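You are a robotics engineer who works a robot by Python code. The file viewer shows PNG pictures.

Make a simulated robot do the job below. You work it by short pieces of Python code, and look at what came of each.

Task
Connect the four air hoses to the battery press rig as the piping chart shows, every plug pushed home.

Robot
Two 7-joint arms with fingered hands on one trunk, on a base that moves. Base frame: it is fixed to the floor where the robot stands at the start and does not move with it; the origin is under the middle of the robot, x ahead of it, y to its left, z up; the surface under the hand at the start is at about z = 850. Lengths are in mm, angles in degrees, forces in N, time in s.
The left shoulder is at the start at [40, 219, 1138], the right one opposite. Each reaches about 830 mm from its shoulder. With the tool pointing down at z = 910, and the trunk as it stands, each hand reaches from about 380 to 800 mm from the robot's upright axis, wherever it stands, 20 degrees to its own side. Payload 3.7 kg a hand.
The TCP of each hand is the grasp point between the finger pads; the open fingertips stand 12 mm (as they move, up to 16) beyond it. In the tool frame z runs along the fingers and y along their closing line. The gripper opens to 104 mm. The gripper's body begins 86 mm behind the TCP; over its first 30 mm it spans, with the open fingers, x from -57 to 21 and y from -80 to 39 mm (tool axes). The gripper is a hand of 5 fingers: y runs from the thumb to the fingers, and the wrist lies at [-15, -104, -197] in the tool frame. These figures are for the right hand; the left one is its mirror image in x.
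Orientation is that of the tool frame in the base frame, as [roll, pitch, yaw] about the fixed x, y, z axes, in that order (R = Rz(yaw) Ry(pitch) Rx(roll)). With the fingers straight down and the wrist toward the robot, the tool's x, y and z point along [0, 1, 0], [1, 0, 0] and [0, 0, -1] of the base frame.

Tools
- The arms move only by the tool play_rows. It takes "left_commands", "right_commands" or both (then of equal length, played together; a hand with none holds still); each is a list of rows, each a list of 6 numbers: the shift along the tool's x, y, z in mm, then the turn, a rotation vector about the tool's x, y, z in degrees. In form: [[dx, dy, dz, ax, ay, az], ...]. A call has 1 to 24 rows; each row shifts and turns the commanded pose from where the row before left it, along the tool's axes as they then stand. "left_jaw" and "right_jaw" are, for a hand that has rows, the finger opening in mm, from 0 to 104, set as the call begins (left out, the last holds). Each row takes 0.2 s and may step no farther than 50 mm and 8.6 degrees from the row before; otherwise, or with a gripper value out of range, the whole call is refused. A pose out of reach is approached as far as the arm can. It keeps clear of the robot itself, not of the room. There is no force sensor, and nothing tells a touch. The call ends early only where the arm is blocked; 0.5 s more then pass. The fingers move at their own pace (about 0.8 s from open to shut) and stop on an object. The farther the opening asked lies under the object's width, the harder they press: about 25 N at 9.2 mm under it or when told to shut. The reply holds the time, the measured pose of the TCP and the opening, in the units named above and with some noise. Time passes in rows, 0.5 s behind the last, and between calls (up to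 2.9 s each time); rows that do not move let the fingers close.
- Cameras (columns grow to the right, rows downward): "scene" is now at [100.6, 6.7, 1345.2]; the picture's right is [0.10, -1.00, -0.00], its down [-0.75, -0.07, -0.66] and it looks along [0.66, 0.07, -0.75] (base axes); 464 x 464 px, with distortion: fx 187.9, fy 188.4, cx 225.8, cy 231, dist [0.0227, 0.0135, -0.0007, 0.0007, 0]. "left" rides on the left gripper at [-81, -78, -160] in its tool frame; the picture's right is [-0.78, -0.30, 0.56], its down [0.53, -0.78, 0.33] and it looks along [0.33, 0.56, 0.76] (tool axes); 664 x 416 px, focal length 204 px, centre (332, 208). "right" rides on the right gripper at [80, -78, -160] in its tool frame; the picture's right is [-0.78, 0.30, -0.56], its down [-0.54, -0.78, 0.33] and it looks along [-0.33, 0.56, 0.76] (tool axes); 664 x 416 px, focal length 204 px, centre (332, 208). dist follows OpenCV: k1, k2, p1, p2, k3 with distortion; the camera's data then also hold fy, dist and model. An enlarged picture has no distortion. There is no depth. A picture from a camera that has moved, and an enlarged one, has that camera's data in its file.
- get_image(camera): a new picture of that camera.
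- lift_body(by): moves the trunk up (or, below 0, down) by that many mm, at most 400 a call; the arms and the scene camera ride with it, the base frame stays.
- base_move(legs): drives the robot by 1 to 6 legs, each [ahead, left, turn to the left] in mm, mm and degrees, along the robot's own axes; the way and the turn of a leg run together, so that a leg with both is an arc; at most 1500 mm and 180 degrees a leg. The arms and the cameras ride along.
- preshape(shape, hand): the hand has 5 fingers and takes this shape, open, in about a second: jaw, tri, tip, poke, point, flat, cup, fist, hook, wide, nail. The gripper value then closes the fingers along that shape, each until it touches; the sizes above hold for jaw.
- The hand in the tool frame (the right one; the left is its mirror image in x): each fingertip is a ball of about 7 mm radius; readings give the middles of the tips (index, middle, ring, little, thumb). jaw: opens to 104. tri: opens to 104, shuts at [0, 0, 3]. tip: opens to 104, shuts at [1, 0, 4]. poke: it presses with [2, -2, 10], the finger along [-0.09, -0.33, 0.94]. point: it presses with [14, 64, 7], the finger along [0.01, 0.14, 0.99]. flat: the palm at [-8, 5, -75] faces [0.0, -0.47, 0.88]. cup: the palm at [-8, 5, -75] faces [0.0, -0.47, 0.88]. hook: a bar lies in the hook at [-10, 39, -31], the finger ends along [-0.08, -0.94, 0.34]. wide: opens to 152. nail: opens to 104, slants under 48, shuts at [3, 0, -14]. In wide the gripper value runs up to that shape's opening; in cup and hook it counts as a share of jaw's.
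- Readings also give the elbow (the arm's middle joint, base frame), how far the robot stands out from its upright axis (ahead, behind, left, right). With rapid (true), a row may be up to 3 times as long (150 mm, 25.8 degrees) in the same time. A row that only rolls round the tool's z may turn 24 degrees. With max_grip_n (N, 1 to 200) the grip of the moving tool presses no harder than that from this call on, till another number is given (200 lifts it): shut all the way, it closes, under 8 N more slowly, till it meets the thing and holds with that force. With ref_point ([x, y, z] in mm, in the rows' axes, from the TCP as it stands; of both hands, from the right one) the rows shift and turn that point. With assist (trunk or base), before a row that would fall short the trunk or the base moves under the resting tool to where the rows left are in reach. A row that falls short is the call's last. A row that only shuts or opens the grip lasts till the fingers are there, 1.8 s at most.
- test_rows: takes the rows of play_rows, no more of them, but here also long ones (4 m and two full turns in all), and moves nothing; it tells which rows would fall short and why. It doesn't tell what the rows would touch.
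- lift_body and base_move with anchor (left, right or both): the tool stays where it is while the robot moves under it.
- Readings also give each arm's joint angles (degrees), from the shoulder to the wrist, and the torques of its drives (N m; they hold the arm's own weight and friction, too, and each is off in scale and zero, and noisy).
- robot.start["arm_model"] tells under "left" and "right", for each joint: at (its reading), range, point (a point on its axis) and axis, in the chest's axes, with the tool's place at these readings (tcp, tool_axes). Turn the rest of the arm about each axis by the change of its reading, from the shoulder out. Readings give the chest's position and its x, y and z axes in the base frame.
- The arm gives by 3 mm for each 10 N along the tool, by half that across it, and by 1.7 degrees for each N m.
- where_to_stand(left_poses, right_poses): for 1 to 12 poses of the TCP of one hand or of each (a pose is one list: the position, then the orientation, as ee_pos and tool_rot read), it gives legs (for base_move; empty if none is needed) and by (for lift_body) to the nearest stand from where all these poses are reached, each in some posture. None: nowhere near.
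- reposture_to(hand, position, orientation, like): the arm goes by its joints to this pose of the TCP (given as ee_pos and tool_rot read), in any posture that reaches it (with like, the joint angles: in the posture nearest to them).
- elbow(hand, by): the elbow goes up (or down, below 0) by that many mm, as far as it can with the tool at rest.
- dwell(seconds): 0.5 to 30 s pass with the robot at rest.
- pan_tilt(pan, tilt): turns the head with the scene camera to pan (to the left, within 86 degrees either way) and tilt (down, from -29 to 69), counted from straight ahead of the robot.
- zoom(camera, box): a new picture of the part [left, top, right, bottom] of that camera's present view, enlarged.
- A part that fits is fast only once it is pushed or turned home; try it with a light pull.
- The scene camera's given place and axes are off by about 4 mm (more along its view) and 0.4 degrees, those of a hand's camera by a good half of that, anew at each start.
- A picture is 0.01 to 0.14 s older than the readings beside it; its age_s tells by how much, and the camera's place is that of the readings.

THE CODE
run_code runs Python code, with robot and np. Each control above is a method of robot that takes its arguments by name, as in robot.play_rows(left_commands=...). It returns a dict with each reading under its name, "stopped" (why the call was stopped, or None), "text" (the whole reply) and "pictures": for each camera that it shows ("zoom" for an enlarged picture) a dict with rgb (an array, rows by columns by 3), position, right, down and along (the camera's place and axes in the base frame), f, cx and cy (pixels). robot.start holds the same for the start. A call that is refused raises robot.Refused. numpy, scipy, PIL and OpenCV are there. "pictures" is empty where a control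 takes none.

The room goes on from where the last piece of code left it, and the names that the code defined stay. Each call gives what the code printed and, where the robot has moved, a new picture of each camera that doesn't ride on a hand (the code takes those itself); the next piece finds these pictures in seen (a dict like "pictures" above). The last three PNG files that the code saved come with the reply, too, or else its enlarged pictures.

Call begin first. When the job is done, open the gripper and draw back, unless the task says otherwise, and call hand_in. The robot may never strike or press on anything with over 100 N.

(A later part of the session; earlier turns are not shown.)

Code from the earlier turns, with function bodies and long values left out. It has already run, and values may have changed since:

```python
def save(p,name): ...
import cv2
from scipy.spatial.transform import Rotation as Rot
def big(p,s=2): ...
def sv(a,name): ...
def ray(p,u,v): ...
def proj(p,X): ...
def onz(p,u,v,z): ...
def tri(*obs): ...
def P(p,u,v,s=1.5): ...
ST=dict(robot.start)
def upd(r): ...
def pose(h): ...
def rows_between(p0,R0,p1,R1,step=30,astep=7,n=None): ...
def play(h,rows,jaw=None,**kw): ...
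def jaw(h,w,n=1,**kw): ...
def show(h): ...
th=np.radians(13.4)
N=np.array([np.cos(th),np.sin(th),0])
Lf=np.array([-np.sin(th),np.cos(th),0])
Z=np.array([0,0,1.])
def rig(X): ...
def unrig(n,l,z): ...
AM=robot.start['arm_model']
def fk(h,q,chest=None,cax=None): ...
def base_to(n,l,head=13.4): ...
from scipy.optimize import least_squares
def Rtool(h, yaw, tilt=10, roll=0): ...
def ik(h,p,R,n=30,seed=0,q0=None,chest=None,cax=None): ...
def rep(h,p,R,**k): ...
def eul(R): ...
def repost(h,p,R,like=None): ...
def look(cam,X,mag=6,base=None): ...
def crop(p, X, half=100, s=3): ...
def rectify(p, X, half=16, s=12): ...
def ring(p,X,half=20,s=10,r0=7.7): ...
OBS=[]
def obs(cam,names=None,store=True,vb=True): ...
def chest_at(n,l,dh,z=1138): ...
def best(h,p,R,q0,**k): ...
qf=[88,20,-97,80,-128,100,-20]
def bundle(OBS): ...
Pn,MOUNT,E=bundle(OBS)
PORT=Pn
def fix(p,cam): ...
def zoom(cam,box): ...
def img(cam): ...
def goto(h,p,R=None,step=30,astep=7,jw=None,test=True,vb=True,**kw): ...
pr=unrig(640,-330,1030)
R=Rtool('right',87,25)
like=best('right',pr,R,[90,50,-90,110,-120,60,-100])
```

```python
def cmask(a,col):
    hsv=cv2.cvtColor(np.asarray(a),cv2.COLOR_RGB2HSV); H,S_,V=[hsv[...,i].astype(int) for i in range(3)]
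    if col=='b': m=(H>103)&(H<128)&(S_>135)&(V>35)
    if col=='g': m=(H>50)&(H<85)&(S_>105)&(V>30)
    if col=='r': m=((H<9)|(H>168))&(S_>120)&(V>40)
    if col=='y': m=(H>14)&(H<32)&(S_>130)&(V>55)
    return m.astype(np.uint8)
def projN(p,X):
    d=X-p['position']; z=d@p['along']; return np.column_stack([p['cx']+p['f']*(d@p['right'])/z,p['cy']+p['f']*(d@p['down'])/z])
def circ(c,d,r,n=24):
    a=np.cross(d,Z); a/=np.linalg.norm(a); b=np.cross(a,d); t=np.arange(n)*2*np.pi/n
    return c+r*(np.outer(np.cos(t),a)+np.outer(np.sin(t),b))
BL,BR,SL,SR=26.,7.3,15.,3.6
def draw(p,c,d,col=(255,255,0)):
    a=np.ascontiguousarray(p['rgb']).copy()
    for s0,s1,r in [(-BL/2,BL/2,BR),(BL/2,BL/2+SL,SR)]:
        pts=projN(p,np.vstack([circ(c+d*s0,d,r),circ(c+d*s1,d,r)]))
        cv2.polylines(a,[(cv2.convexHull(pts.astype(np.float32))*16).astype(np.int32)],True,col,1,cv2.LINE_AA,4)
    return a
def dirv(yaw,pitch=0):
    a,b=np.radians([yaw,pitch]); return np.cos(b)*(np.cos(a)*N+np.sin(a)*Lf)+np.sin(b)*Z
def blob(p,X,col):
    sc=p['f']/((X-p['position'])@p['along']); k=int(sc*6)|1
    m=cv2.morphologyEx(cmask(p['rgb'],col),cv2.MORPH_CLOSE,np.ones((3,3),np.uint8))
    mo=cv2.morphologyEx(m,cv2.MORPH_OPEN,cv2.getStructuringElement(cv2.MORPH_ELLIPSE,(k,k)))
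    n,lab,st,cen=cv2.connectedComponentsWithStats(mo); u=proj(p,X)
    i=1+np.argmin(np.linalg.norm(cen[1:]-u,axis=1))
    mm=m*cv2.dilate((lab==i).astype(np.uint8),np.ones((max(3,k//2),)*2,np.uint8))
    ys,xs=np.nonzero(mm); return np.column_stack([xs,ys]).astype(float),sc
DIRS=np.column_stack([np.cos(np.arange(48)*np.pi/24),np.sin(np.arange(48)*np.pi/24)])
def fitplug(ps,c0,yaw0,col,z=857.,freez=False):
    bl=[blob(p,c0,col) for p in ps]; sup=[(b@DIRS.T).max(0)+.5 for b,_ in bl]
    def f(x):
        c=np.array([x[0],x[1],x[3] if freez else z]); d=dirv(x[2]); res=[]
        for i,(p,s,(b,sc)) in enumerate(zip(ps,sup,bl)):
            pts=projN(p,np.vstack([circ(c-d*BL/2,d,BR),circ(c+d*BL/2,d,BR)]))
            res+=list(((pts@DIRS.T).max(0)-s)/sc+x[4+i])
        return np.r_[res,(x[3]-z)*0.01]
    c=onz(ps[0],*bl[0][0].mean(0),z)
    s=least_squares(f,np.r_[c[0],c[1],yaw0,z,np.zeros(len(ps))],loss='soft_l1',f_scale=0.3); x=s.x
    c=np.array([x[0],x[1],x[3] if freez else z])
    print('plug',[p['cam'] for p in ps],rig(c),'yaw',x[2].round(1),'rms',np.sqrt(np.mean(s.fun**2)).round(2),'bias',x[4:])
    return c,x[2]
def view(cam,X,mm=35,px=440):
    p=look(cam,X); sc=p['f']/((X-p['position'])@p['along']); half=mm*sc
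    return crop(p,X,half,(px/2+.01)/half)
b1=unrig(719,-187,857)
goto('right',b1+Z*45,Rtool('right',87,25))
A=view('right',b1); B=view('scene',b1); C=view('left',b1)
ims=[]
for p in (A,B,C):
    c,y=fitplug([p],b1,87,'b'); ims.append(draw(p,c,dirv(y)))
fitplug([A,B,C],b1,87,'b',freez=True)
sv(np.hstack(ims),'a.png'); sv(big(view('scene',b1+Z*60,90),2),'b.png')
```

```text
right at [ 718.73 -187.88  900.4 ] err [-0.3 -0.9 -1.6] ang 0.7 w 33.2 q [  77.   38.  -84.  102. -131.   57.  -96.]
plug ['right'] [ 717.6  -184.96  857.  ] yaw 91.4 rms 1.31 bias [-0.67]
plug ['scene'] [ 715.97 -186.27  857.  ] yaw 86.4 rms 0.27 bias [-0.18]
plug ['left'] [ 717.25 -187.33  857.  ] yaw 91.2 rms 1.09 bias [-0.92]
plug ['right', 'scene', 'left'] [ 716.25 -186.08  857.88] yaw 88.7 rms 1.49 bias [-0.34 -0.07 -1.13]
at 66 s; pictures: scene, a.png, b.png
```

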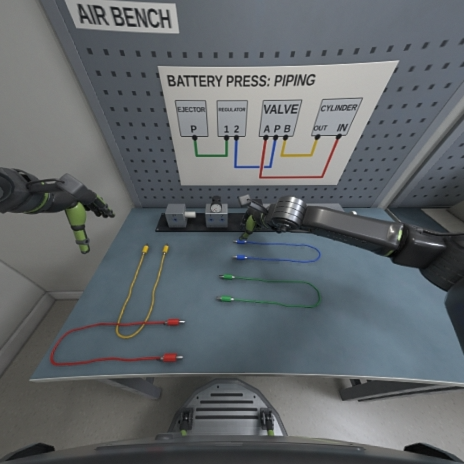

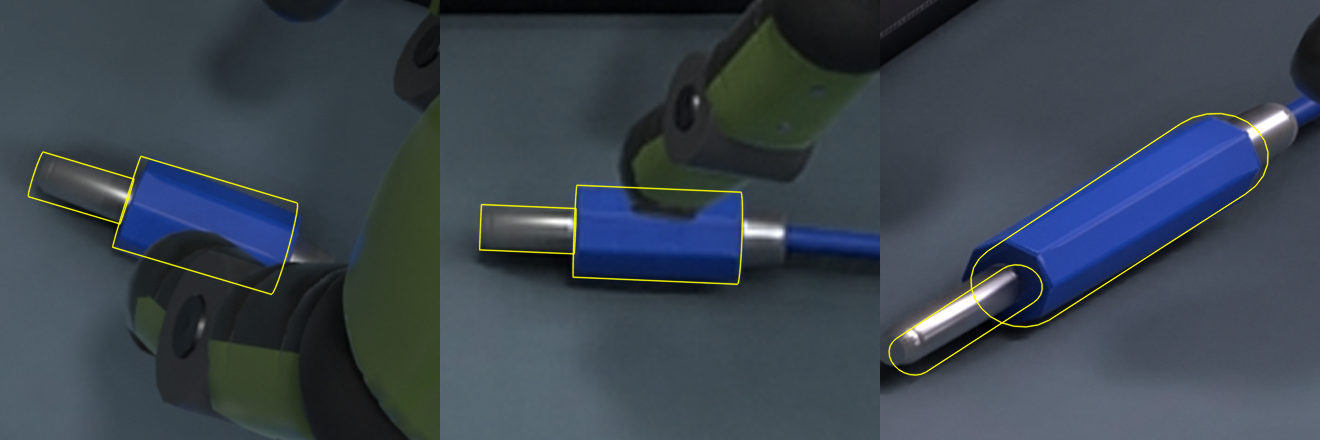

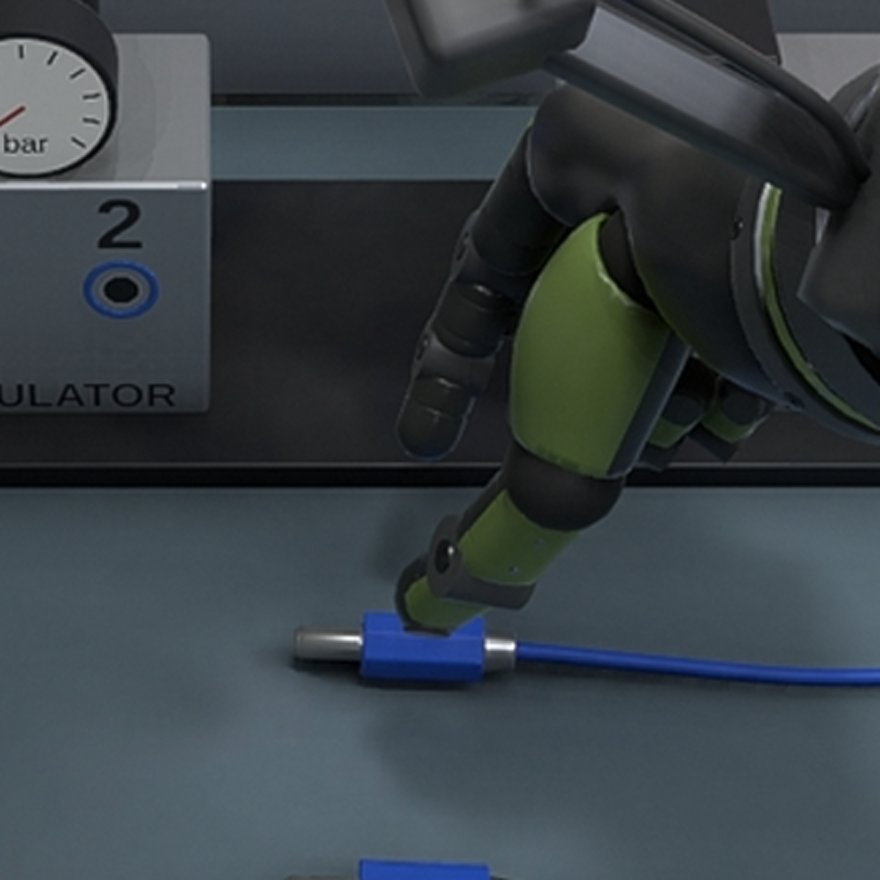

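```python
CAMT={'left':np.array([-81,-78,-160.]),'right':np.array([80,-78,-160.])}
PIN=np.array([0,0,3.3])
upd(robot.preshape(shape='fist',hand='left'))
Robs=Rtool('left',-120,0,20)
pc=unrig(570,20,1050); pl=pc-Robs@CAMT['left']; print(rig(pl))
goto('left',pl,Robs)
b1=unrig(716.3,-186.1,857); R=Rtool('right',87,25); d=dirv(87)
tgt=b1-d*1.0-R@PIN
goto('right',tgt+Z*15,R); goto('right',tgt+Z*5,R)
def tips(h):
    p,R=pose(h); f=np.array(ST[h+'_fingertips']); return p+R@f[0],p+R@f[4]
def mark(a,p,X,col=(255,0,0),r=None):
    u=proj(p,X)
    if r: cv2.circle(a,(int(u[0]),int(u[1])),int(r*p['f']/((X-p['position'])@p['along'])),col,1,cv2.LINE_AA)
    else: cv2.drawMarker(a,(int(round(u[0])),int(round(u[1]))),col,cv2.MARKER_CROSS,12)
    return a
def three(X,c=None,d=None,h='right',mm=40,cams=('right','scene','left'),px=480):
    ims=[];ps=[]
    for cam in cams:
        p=view(cam,X,mm,px); a=draw(p,c,d) if c is not None else p['rgb'].copy()
        if h:
            for t in tips(h): mark(a,p,t)
        ims.append(a); ps.append(p)
    sv(np.hstack(ims),'a.png'); return ps
ps=three(b1,b1,d); show('right'); sv(big(img('left')),'b.png')
```

```text
[721.37  26.14 926.33]
left at [720.79  21.44 929.1 ] err [-0.6 -4.7  2.8] ang 0.4 w 0.0 q [ 55.  54. -58. 111.  49. -47.  28.]
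right at [ 717.61 -190.39  874.3 ] err [ 1.4 -1.9 -0.7] ang 0.4 w 33.2 q [  73.   38.  -85.  102. -135.   54.  -94.]
right at [ 716.3  -187.71  866.3 ] err [0.1 0.8 1.3] ang 0.5 w 33.2 q [  73.   37.  -86.  101. -135.   54.  -94.]
right t 71.2 pos [740.3, -16.6, 866.3] rot [-179.6, -24.9, 100.5] w 33.2 
  q [72.7, 37.4, -85.7, 101.1, -135.3, 53.5, -94.3] elb [566.6, -409.5, 1061.7] 
  tq [9.78, 0.31, 7.31, 1.85, -0.4, -0.35, -0.01]
at 71 s; pictures: scene, a.png, b.png
```

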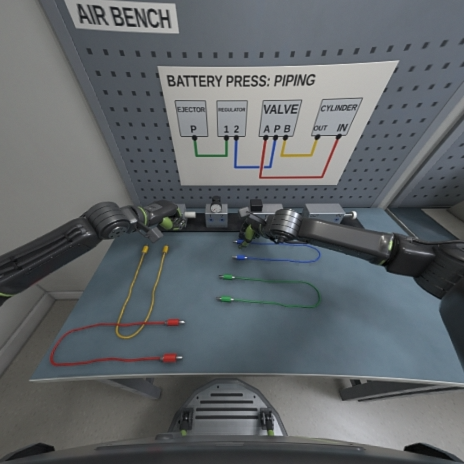

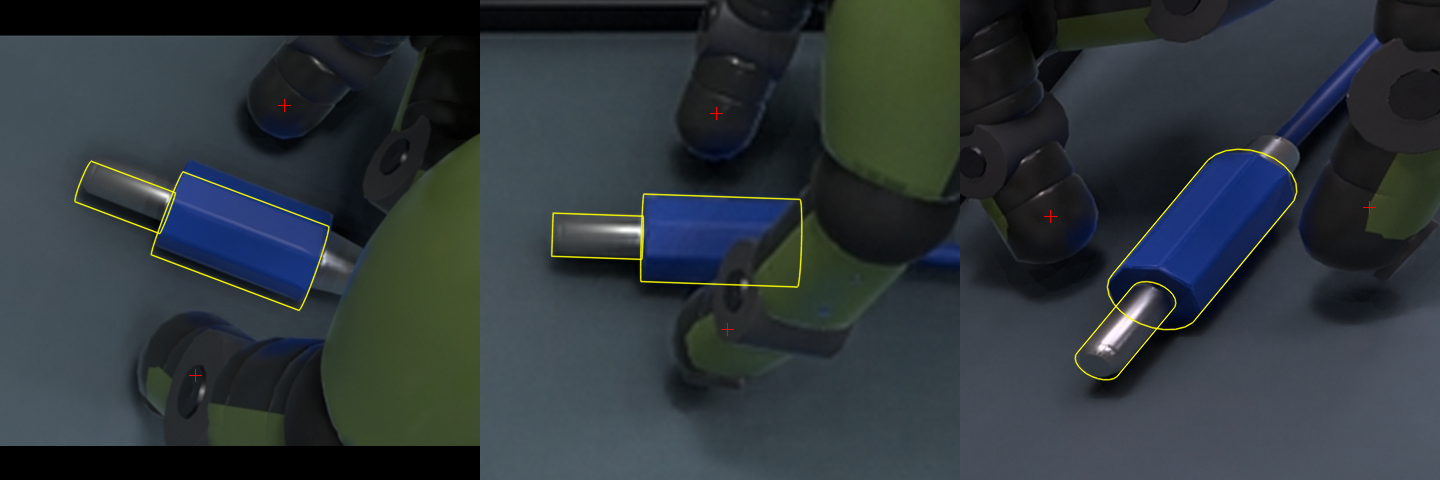

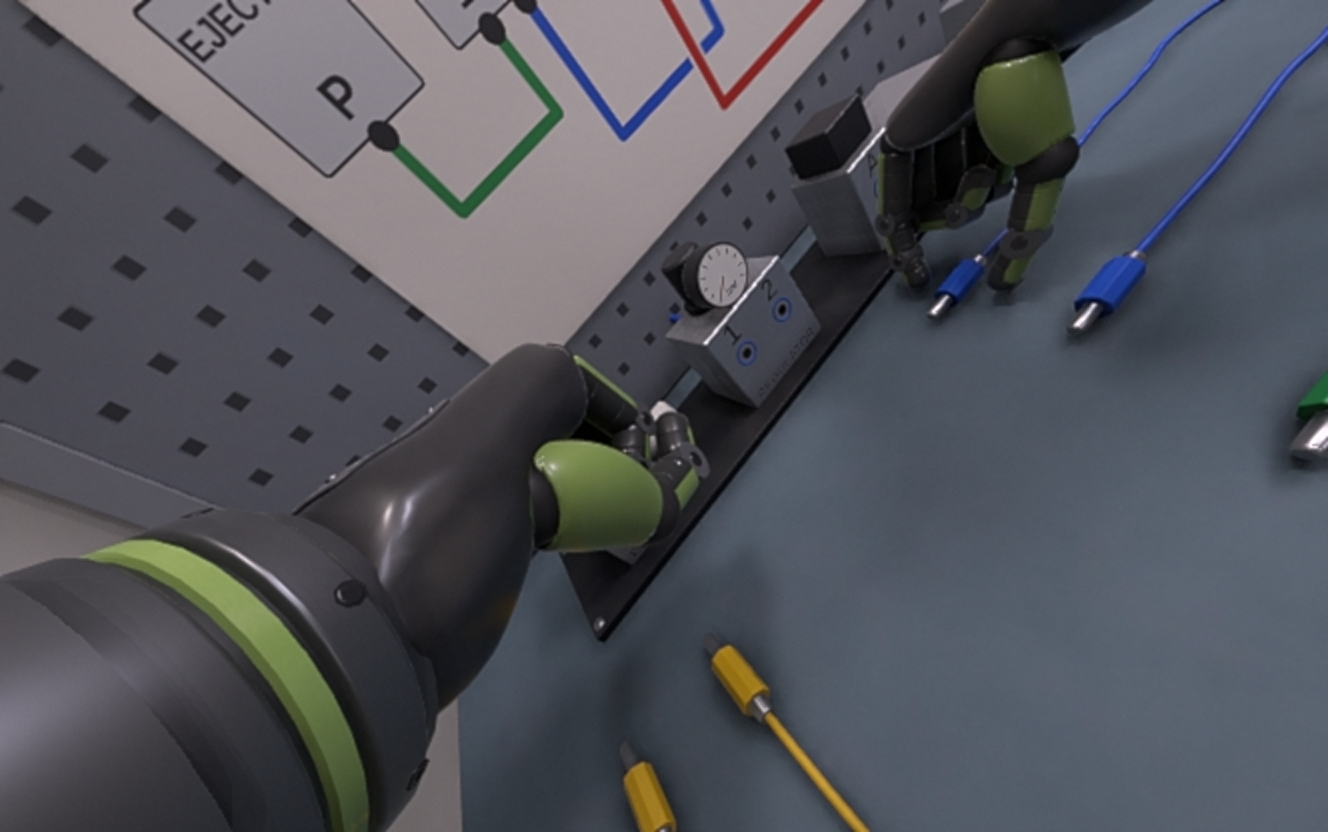

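```python
def nudge(h,dr,n=1,jw=None,rot=None,**kw):
    # dr: shift in rig axes (n,l,z); rot: rotation vector in rig axes (deg)
    p,R=pose(h); v=R.T@unrig(*dr)/n; w=np.zeros(3) if rot is None else R.T@unrig(*rot)/n
    rows=[];Rr=np.eye(3)
    for i in range(n):
        rows.append([float(x) for x in list(Rr.T@v)+list(w)]); Rr=Rr@Rot.from_rotvec(np.radians(w)).as_matrix()
    return play(h,rows,jaw=jw,**kw)
def jac(h):
    q=np.array(ST[h+'_joint angles'],float); t0,R0,_=fk(h,q); J=np.zeros((3,7))
    for i in range(7):
        qq=q.copy(); qq[i]+=0.1; J[:,i]=(fk(h,qq)[0]-t0)/np.radians(0.1)/1000
    return J
def stat(h,tq0=None):
    p,R=pose(h); tq=np.array(ST[h+'_joint torques']); s=''
    if tq0 is not None:
        W=np.diag([1,1,1,1.5,5,5,5]); F=np.linalg.lstsq(W@jac(h).T,W@(tq-tq0),rcond=None)[0]; s='F %s'%rig(F).round(1)
    f=np.array(ST[h+'_fingertips'])
    print('pin',rig(p+R@PIN).round(1),'w',ST[h+'_grip_width'],'idx',f[0],'th',f[4],'tq',tq,s)
    return tq
jaw('right',24); tq0=stat('right')
for i in range(4):
    nudge('right',(0.25,0,-1.5)); stat('right',tq0)
ps=three(b1,b1,d)
```

```text
pin [ 716.  -186.2  863.5] w 17.9 idx [ 1.1 12.8  3.3] th [ -0.6 -13.9   2.1] tq [ 9.73  0.65  7.22  1.17 -0.45 -0.47 -0.03] 
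pin [ 715.6 -185.6  860.3] w 24.0 idx [-0.8 18.9  3.7] th [ -0.5 -19.    3.3] tq [ 9.84  1.5   7.45  1.29 -0.42 -0.46 -0.06] F [-1.  -1.   1.2]
pin [ 715.5 -184.9  861.4] w 24.2 idx [-0.8 18.9  3.7] th [ -0.5 -19.    3.3] tq [ 9.8   0.33  7.46  1.19 -0.43 -0.34  0.  ] F [-0.5 -0.5  0.3]
pin [ 717.3 -184.7  860.8] w 24.2 idx [-0.8 18.9  3.7] th [ -0.5 -19.    3.3] tq [ 9.33  0.78  6.98  1.39 -0.31 -0.39 -0.09] F [-1.1 -0.4 -0.1]
pin [ 717.3 -184.6  860.7] w 24.3 idx [-0.8 18.9  3.7] th [ -0.5 -19.    3.3] tq [ 8.37  0.2   5.89  0.91 -0.27 -0.32 -0.09] F [ 0.6  1.1 -3.3]
at 74 s; pictures: scene, a.png
```

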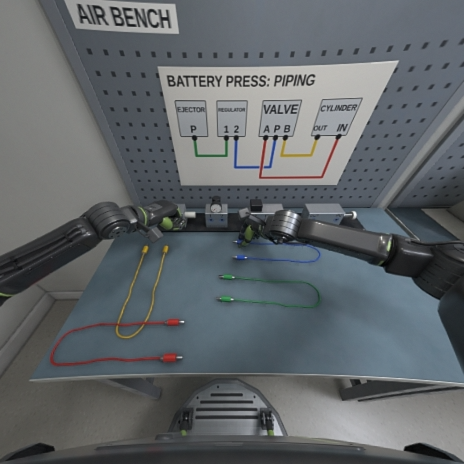

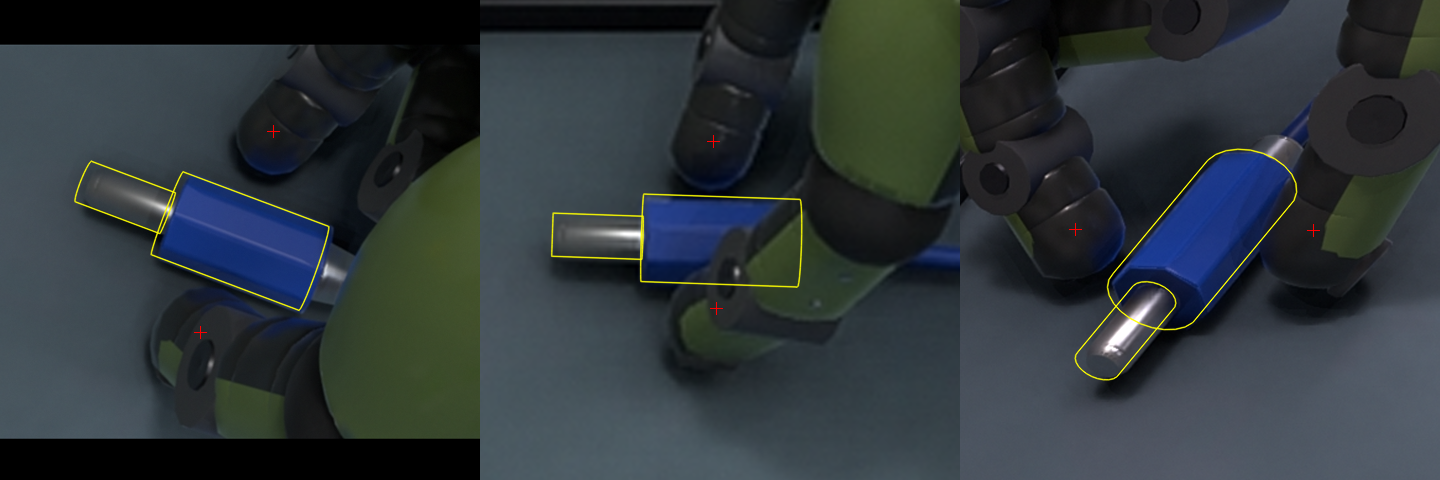

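```python
nudge('right',(0,0,-1.5)); stat('right',tq0)
upd(robot.dwell(seconds=0.5)); stat('right',tq0); show('right')
pin=pose('right')[0]+pose('right')[1]@PIN
a=view('left',pin+Z*12,50,800); b=view('scene',pin+Z*12,60,800)
sv(np.hstack([a['rgb'],b['rgb']]),'a.png')
```

```text
pin [ 717.4 -184.6  860.7] w 24.8 idx [-0.8 18.9  3.7] th [ -0.5 -19.    3.3] tq [ 8.22 -0.06  5.22  0.85 -0.14 -0.17 -0.21] F [ 0.   0.9 -4.1]
pin [ 717.6 -184.6  860.6] w 25.3 idx [-0.8 18.9  3.7] th [ -0.5 -19.    3.3] tq [ 8.11  0.15  4.98  1.04 -0.16 -0.14 -0.15] F [-0.2  0.7 -4. ]
right t 75.2 pos [741.1, -14.6, 863.6] rot [-179.7, -25.0, 100.6] w 25.3 
  q [72.3, 37.2, -85.8, 100.5, -135.7, 53.0, -94.3] elb [563.5, -409.2, 1061.1] 
  tq [8.11, 0.15, 4.98, 1.04, -0.16, -0.14, -0.15]
at 75 s; pictures: scene, a.png
```

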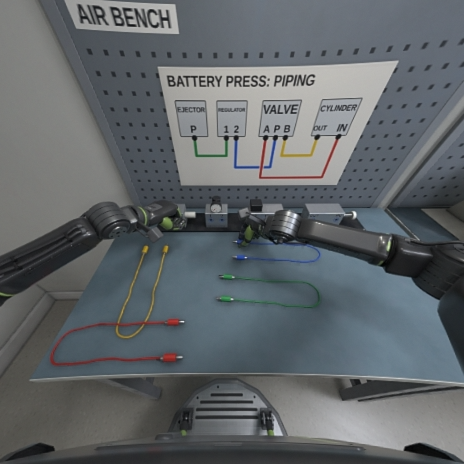

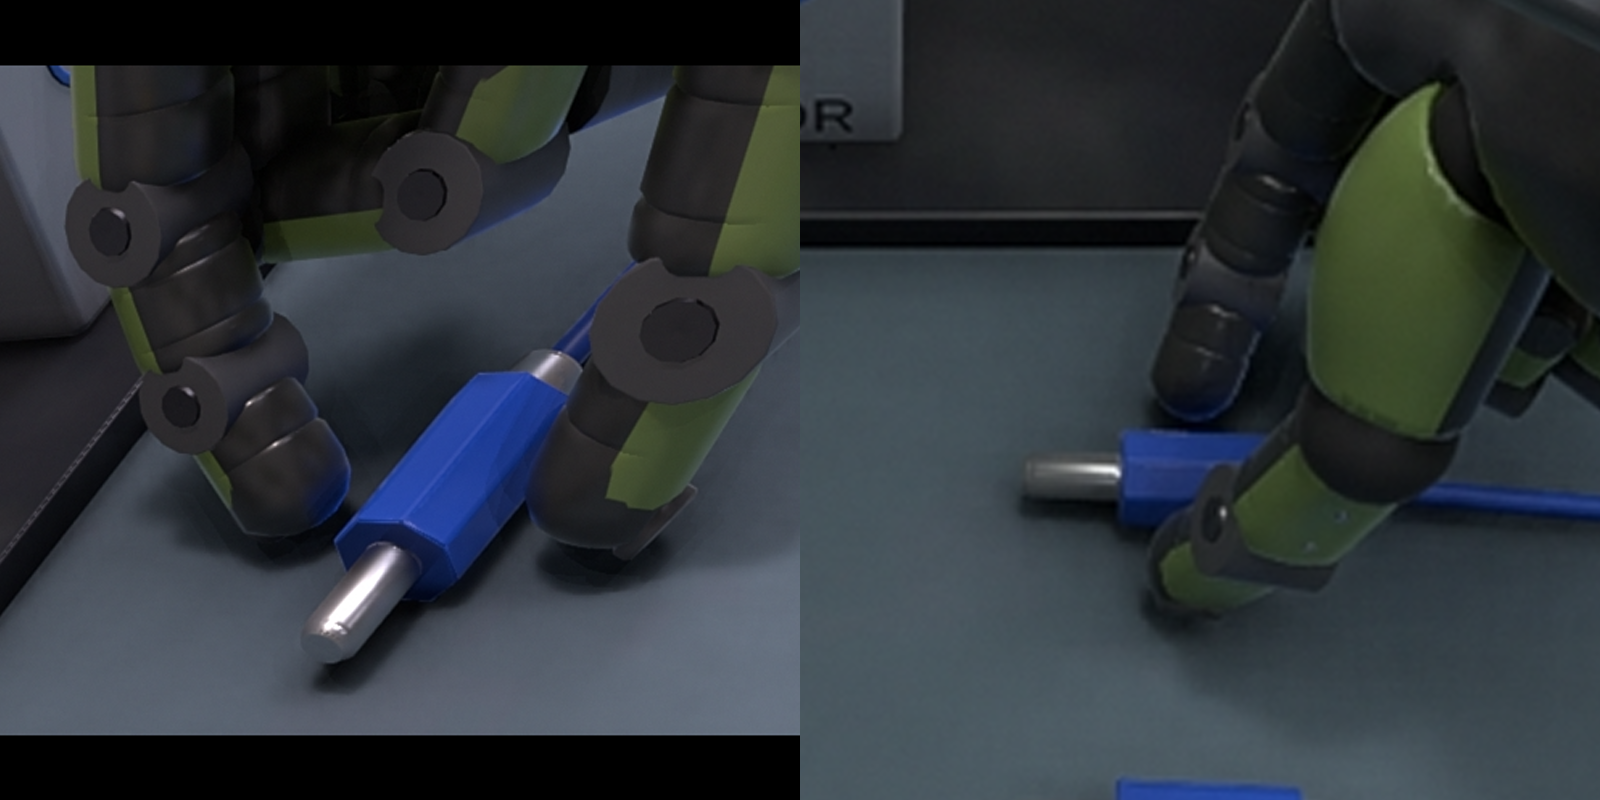

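```python
nudge('right',(0,0,5)); stat('right',tq0)
nudge('right',(-1,-2,-1.6),rot=(0,5,0),n=2); stat('right',tq0)
nudge('right',(0,0,-2)); stat('right',tq0)
jaw('right',0,max_grip_n=12); stat('right',tq0)
a=view('left',b1,35,480); 
jaw('right',0,n=2,max_grip_n=25); stat('right',tq0)
b=view('left',b1,35,480)
nudge('right',(0,0,24),n=4); stat('right',tq0)
pin=pose('right')[0]+pose('right')[1]@PIN
c=view('left',pin,35,480)
ps=three(pin,pin+d,d)
sv(np.hstack([a['rgb'],b['rgb'],c['rgb']]),'b.png')
```

```text
pin [ 716.6 -183.2  860.2] w 23.8 idx [-0.8 18.9  3.7] th [ -1.  -20.5   2.3] tq [ 9.58  1.67  7.67  1.68 -0.46 -0.41  0.  ] F [-1.6 -1.4  1.7]
pin [ 715.2 -186.2  861.1] w 23.5 idx [-0.8 18.9  3.7] th [  0.2 -20.2   2.6] tq [ 9.57  0.9   6.17  0.57 -0.28 -0.04 -0.14] F [-1.  -1.4 -1. ]
pin [ 715.4 -187.   860.1] w 23.6 idx [ 0.8 17.7  3.9] th [  0.2 -20.2   2.6] tq [ 7.51  1.51  4.5   0.44 -0.06  0.22 -0.23] F [-1.2 -1.  -4.6]
pin [ 716.2 -186.6  861.2] w 8.1 idx [ 1.  12.   4.2] th [ -0.2 -11.8   3.3] tq [ 7.96  0.46  4.58  1.28  0.01  0.06 -0.19] F [-2.1 -0.3 -3.6]
pin [ 716.  -186.3  861.2] w 7.7 idx [ 1.  12.   4.2] th [ -0.3 -11.1   2.7] tq [ 7.94  0.36  4.45  0.67  0.01  0.11 -0.27] F [-1.3 -0.2 -4.5]
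pin [ 716.1 -188.3  880.9] w 7.7 idx [ 0.7 10.3  4.1] th [ -0.3 -11.1   2.7] tq [10.38  0.95  7.78  1.14 -0.27 -0.48 -0.12] F [-1.5 -0.9  1.9]
at 81 s; pictures: scene, a.png, b.png
```

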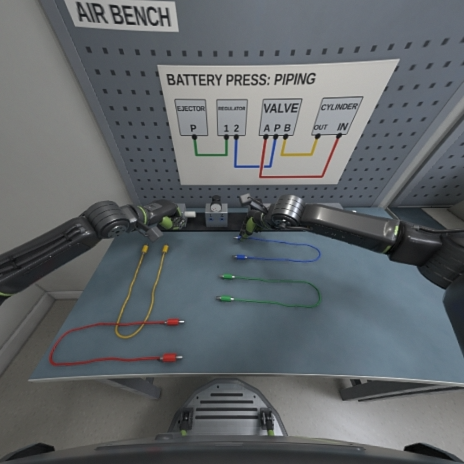

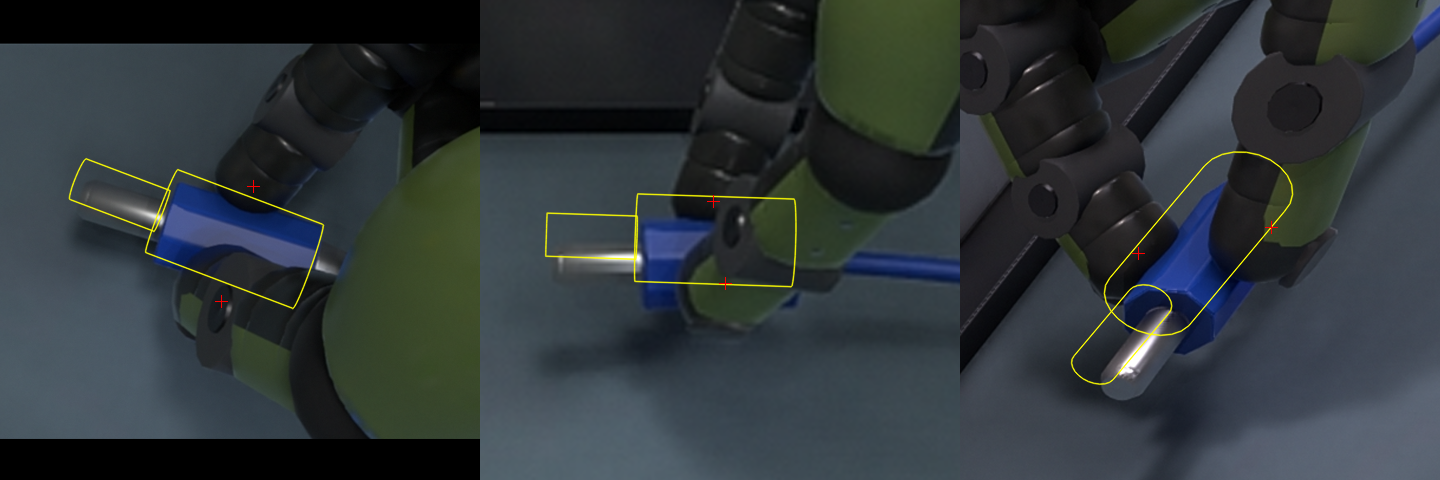

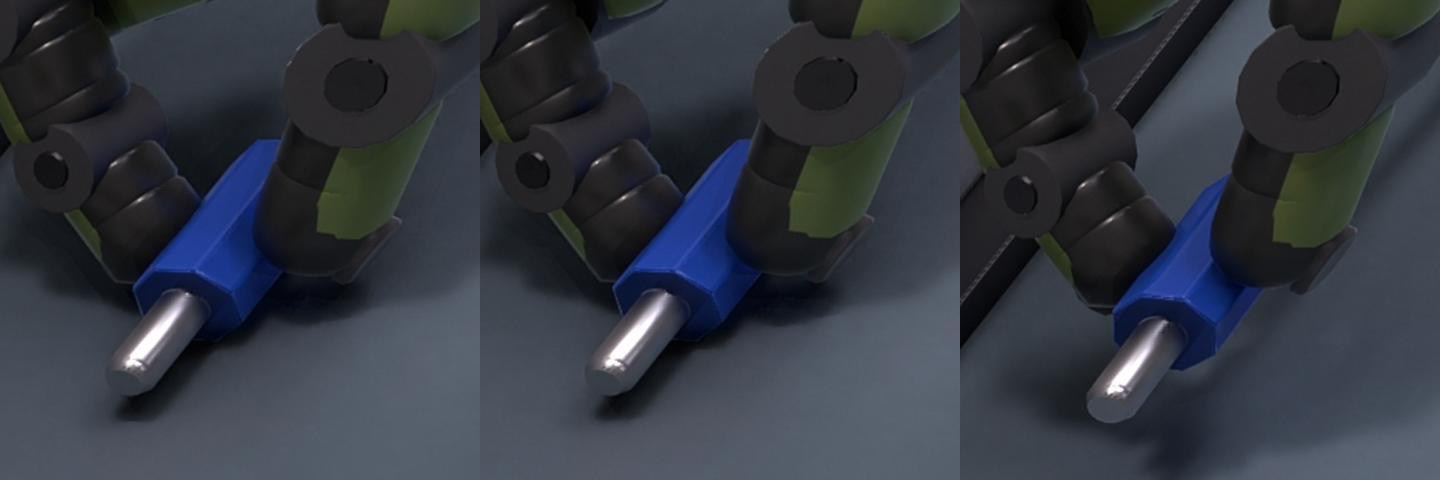

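```python
nudge('right',(0,0,-20),n=4); stat('right',tq0)
jaw('right',28,n=2); stat('right',tq0)
def axes_pts(h,q):
    m=AM[h]; T=np.eye(4); out=[]; c=np.array(ST['chest position']); C=np.array(ST['chest axes']).T
    for i in range(7):
        a=np.array(m['axis'][i]);p=np.array(m['point'][i])
        out.append((C@T[:3,:3]@a,C@(T[:3,:3]@p+T[:3,3])+c))
        R=Rot.from_rotvec(a*np.radians(q[i]-m['at'][i])).as_matrix(); Ti=np.eye(4);Ti[:3,:3]=R;Ti[:3,3]=p-R@p;T=T@Ti
    return out
ap=axes_pts('right',ST['right_joint angles']); pin=pose('right')[0]+pose('right')[1]@PIN
dt=np.array([7.9,0.6,4.5,0.8,-0.01,0.13,-0.23])-np.array([9.9,0.9,7.5,1.3,-0.40,-0.43,-0.04])
w=np.array([2,2,2,3,15,15,15])
def f(x):
    r=pin+unrig(x[1],x[2],0); return w*(np.array([-a@np.cross((r-p)/1000,Z*x[0]) for a,p in ap])-dt)
s=least_squares(f,[4,0,0]); print(s.x,s.fun)
a=view('left',pin+Z*12-Lf*30,70,800); b=view('scene',pin+Z*12-Lf*30,80,800)
sv(np.hstack([a['rgb'],b['rgb']]),'a.png')
```

```text
pin [ 715.4 -186.9  862.7] w 7.7 idx [1.7 9.9 3.9] th [ -0.3 -11.1   2.7] tq [ 9.08  0.81  6.42  1.06 -0.2  -0.32 -0.12] F [-1.  -0.1 -1.1]
pin [ 716.4 -184.7  860.9] w 28.1 idx [ 0.6 21.7  4.1] th [  0.6 -21.7   2.8] tq [10.21  1.34  7.21  0.84 -0.3  -0.35 -0.06] F [-1.2 -1.3  1.1]
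[ 4.82 31.18 -2.21] [-1.21  1.    1.64  0.24 -1.11  0.84  1.94]
at 84 s; pictures: scene, a.png
```

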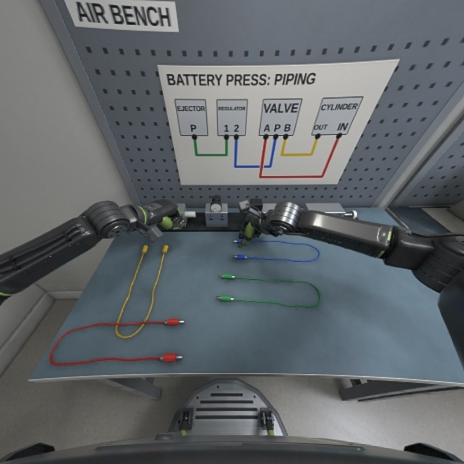

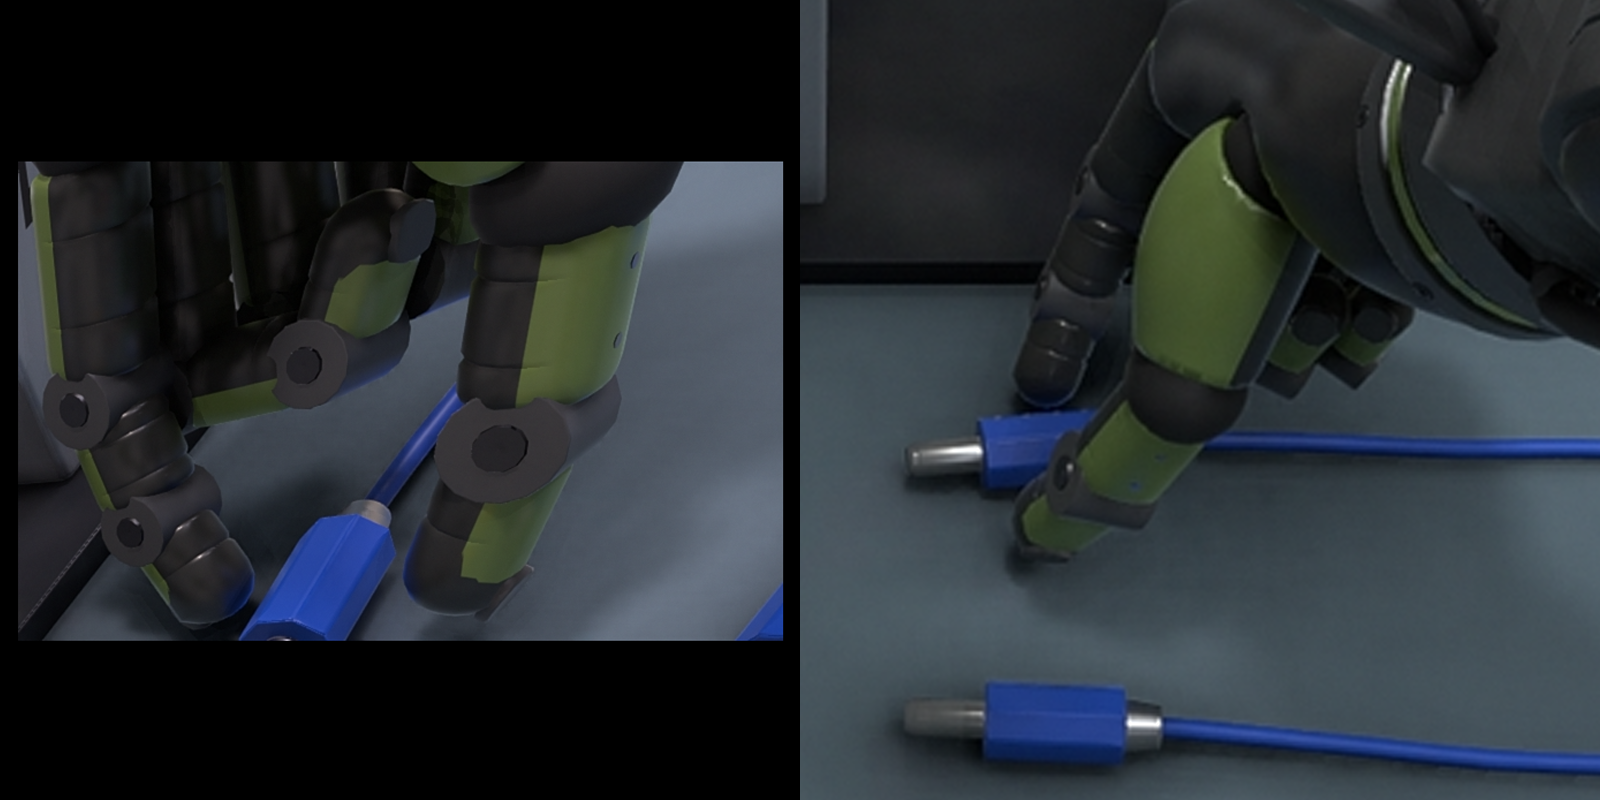

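```python
nudge('right',(0,0,40),n=3)
camL=img('left')['position']; print(rig(camL))
def level(p,X,half=35,s=10):
    # picture resampled on a vertical plane through X facing the camera; rows are true height
    v=X-p['position']; v[2]=0; v/=np.linalg.norm(v); e=np.cross(v,Z)
    g=(np.arange(2*half*s)-half*s+.5)/s; a,b=np.meshgrid(g,g); W=X+a[...,None]*e-b[...,None]*Z
    d=W-p['position']; z=d@p['along']; u=p['cx']+p['f']*(d@p['right'])/z; vv=p['cy']+p['f']*(d@p['down'])/z
    im=cv2.remap(np.asarray(p['rgb']),u.astype(np.float32),vv.astype(np.float32),cv2.INTER_CUBIC)
    return np.clip(255*(im/255.)**0.6,0,255).astype(np.uint8)
def grid(im,half=35,s=10):
    im=im.copy()
    for k in range(-15,16,5):
        cv2.line(im,(0,(half+k)*s),(2*half*s,(half+k)*s),(255,0,0) if k==0 else (255,255,0),1)
    cv2.line(im,(half*s,0),(half*s,2*half*s),(255,0,0),1); return im
ims=[]
jaw('right',16,n=2)
pinT=unrig(690,-200,camL[2]+8); yawc=np.degrees(np.arctan2(rig(camL-pinT)[1],rig(camL-pinT)[0])); print(yawc)
for tl in (25,10,0):
    R=Rtool('right',yawc,tl); goto('right',pinT-R@PIN,R)
    pin=pose('right')[0]+pose('right')[1]@PIN
    ims.append(grid(level(look('left',pin,mag=4),pin))); stat('right')
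sv(np.hstack(ims),'a.png')
```

```text
[ 566.85   18.4  1052.78]
119.417478950485
right at [ 691.97 -200.93 1063.6 ] err [ 1.3  0.3 -0.2] ang 0.5 w 14.3 q [  91.   40.  -73.   92.  -83.   64. -149.]
pin [ 691.3 -199.7 1060.6] w 14.3 idx [ 0.8 15.   4. ] th [ -0.2 -17.    2.6] tq [ 9.96 -0.33  7.23  0.23 -0.05 -0.74  0.02] 
right at [ 690.26 -201.66 1064.9 ] err [-0.  -1.2  0.9] ang 0.2 w 14.3 q [  98.   38.  -79.   97.  -94.   69. -145.]
pin [ 690.  -201.2 1061.7] w 14.3 idx [ 0.8 15.   4. ] th [ -0.2 -17.    2.6] tq [10.59 -1.3   7.41 -1.43 -0.22 -0.47 -0.08] 
right at [ 691.68 -200.86 1063.8 ] err [ 1.7 -0.9 -0.3] ang 0.6 w 14.3 q [ 101.   34.  -82.   99. -100.   73. -143.]
pin [ 691.7 -200.9 1060.5] w 14.3 idx [ 0.8 15.   4. ] th [ -0.2 -17.    2.6] tq [10.65 -1.26  7.47 -1.6  -0.24 -0.44 -0.08]
at 90 s; pictures: scene
```

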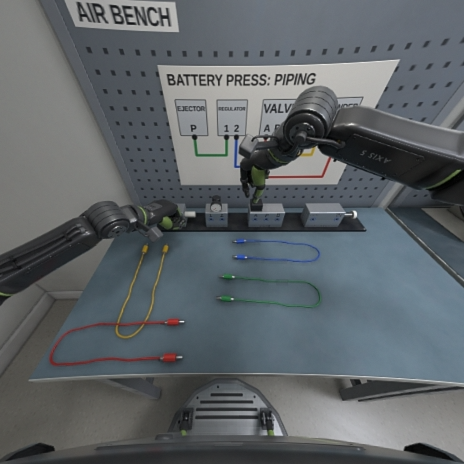

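View /workdir/runs/start0/a.png

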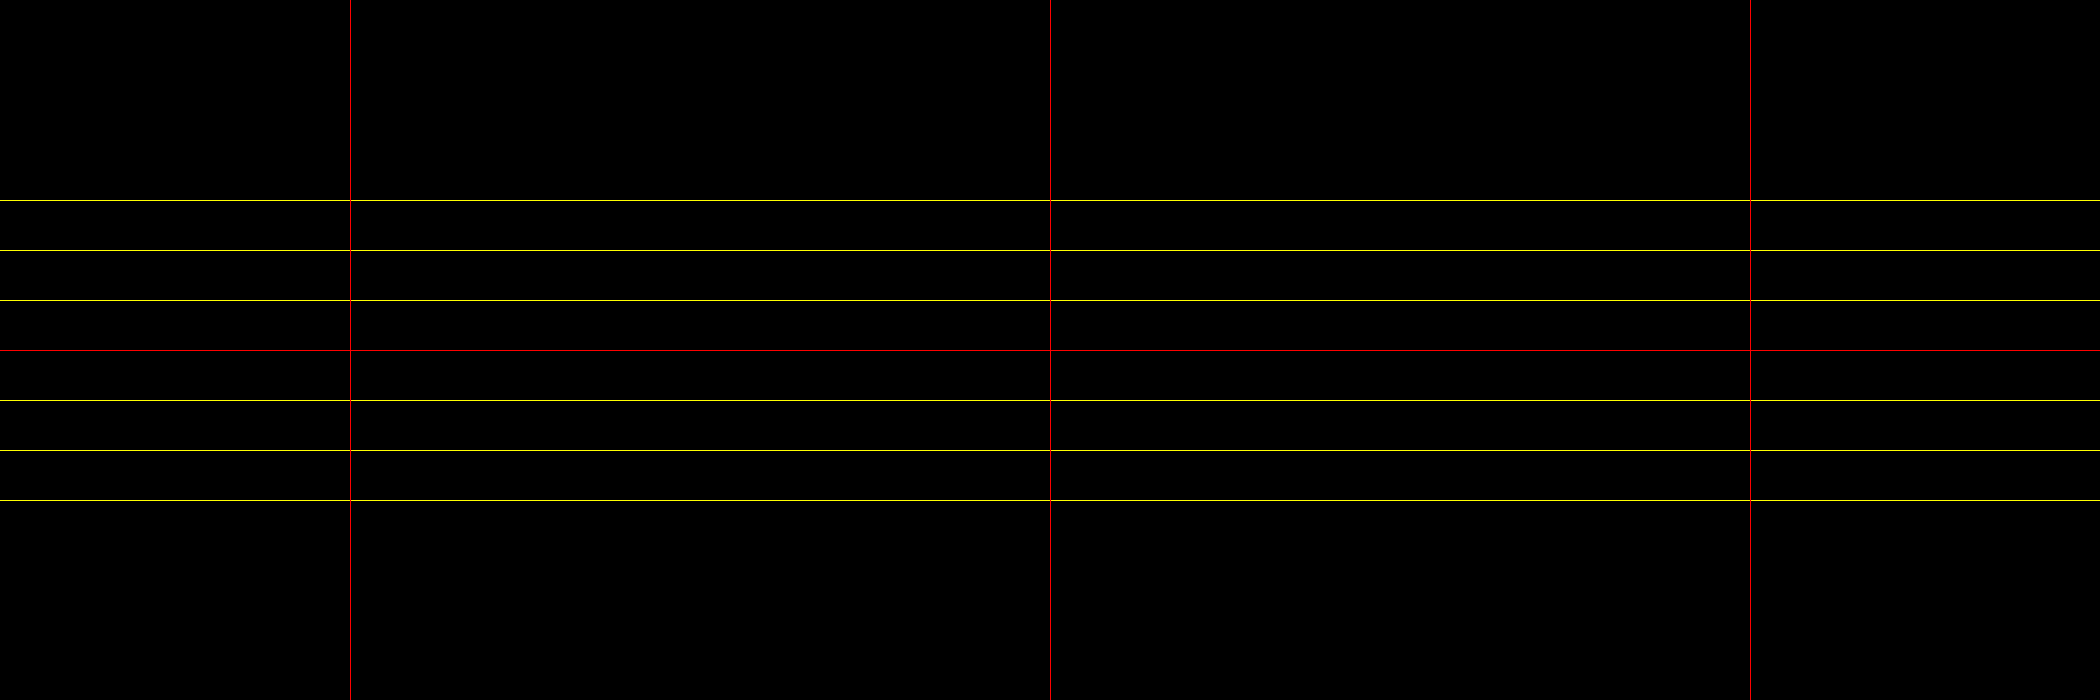

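```python
CAMR={'left':np.column_stack([[-0.78,-0.30,0.56],[0.53,-0.78,0.33],[0.33,0.56,0.76]]),'right':np.column_stack([[-0.78,0.30,-0.56],[-0.54,-0.78,0.33],[-0.33,0.56,0.76]])}
def campose(h,C,head,roll,T=None,tilt=0):
    # head: hand heading (deg, + left); roll: fingers raised forward
    R=Rtool('left',-90+head,tilt,roll) if h=='left' else Rtool('right',90+head,tilt,-roll)
    p=C-R@CAMT[h]; s='tcp %s wrist %s'%(rig(p).round(0),rig(p+R@np.array([15 if h=='left' else -15,-104,-197])).round(0))
    if T is not None:
        v=(R@CAMR[h]).T@(T-C); s+=' px %s'%(np.array([332,208])+204*v[:2]/v[2]).round(0)
    print(s); return p,R
pinT=unrig(690,-200,1008)
p,R=campose('left',unrig(560,60,1000),-55,42,pinT)
goto('left',p,R)
camL=img('left')['position']; pinT[2]=camL[2]+8
yawc=np.degrees(np.arctan2(rig(camL-pinT)[1],rig(camL-pinT)[0])); ims=[]
for tl in (0,12,25):
    R=Rtool('right',yawc,tl); goto('right',pinT-R@PIN,R)
    pin=pose('right')[0]+pose('right')[1]@PIN
    ims.append(grid(level(look('left',pin,mag=4),pin,30,10),30,10)); stat('right')
sv(np.hstack(ims),'a.png')
```

```text
tcp [721. -29. 933.] wrist [ 613.  151. 1010.] px [391. 100.]
left at [723.19 -28.89 931.1 ] err [ 2.2 -0.2 -2.2] ang 0.2 w 0.0 q [ 47.  51. -54.  98. 112. -22. -49.]
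right at [ 688.77 -200.58 1010.  ] err [-1.2 -0.6 -0.7] ang 0.4 w 14.3 q [  97.   36.  -85.  103. -108.   70. -135.]
pin [ 688.8 -200.6 1006.7] w 14.3 idx [ 0.8 15.   4. ] th [ -0.2 -17.    2.6] tq [ 9.86  0.37  7.78 -0.41 -0.31 -0.38 -0.08] 
right at [ 690.17 -199.89 1010.7 ] err [-0.1  0.7  0.1] ang 0.3 w 14.3 q [  92.   39.  -81.  100. -100.   63. -139.]
pin [ 689.9 -199.3 1007.5] w 14.3 idx [ 0.8 15.   4. ] th [ -0.2 -17.    2.6] tq [ 9.77  0.31  7.64 -0.16 -0.25 -0.57 -0.01] 
right at [ 690.83 -203.13 1011.8 ] err [ 0.2 -1.9  1.5] ang 0.2 w 14.3 q [  87.   43.  -77.   97.  -90.   57. -144.]
pin [ 690.2 -201.9 1008.8] w 14.3 idx [ 0.8 15.   4. ] th [ -0.2 -17.    2.6] tq [10.04  0.64  7.92 -0.29  0.03 -0.58 -0.07]
at 95 s; pictures: scene, a.png
```

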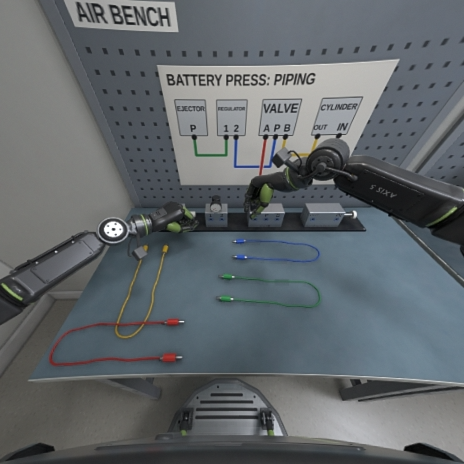

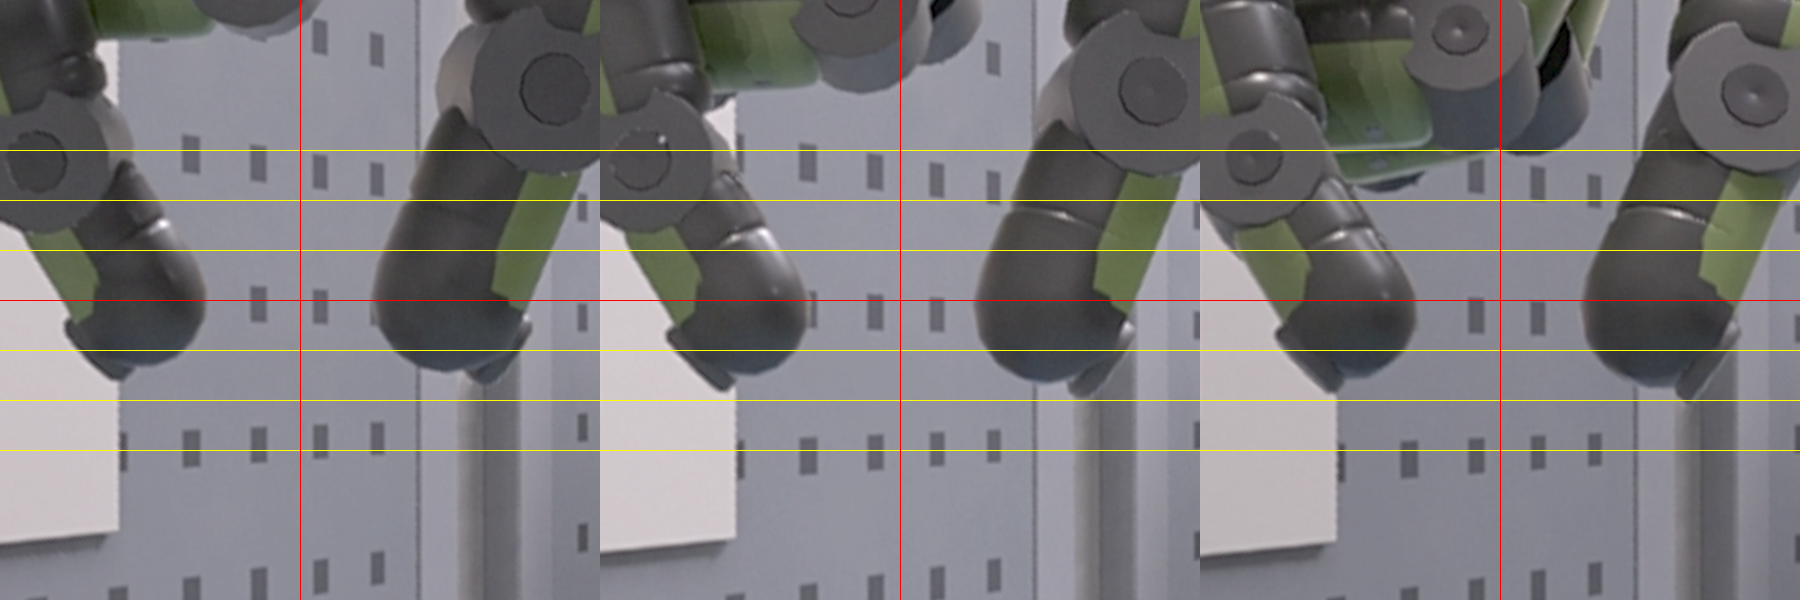

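```python
ims=[]
for sh,w,tl,pz in [('nail',14,25,-14),('nail',26,25,-14),('tri',14,0,3.3)]:
    if ST['right_shape']!=sh: upd(robot.preshape(shape=sh,hand='right'))
    R=Rtool('right',yawc,tl); goto('right',pinT-R@np.array([0,0,pz]),R,jw=w); jaw('right',w,n=3)
    pin=pose('right')[0]+pose('right')[1]@np.array([0,0,pz])
    ims.append(grid(level(look('left',pin,mag=3),pin,50,6),50,6)); stat('right')
sv(np.hstack(ims),'b.png')
```

```text
right at [ 687.47 -192.66  991.  ] err [ 0.1  2.  -3.7] ang 0.2 w 40.5 q [  85.   42.  -78.   98.  -93.   56. -142.]
pin [ 687.1 -191.7  988.1] w 13.7 idx [  4.   11.  -15.5] th [  2.6 -13.5 -16. ] tq [10.04  0.29  7.84  0.4  -0.04 -0.64 -0.04] 
right at [ 687.22 -196.72  995.  ] err [-0.2 -2.   0.3] ang 0.5 w 25.8 q [  85.   42.  -77.   98.  -91.   56. -144.]
pin [ 686.6 -195.4  992.1] w 25.9 idx [  2.2  20.4 -14.5] th [  2.7 -20.6 -15. ] tq [ 9.97  0.2   7.8   0.11 -0.04 -0.69 -0.05] 
right at [ 689.7 -197.1 1010.9] err [-0.3  2.9  0.2] ang 0.4 w 20.3 q [  96.   35.  -85.  102. -109.   70. -135.]
pin [ 689.8 -197.4 1007.4] w 13.3 idx [ 8.8 14.7  4.5] th [  0.5 -14.4   3.4] tq [10.3   0.02  7.31 -0.79 -0.38 -0.42  0.  ]
at 103 s; pictures: scene, b.png
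```

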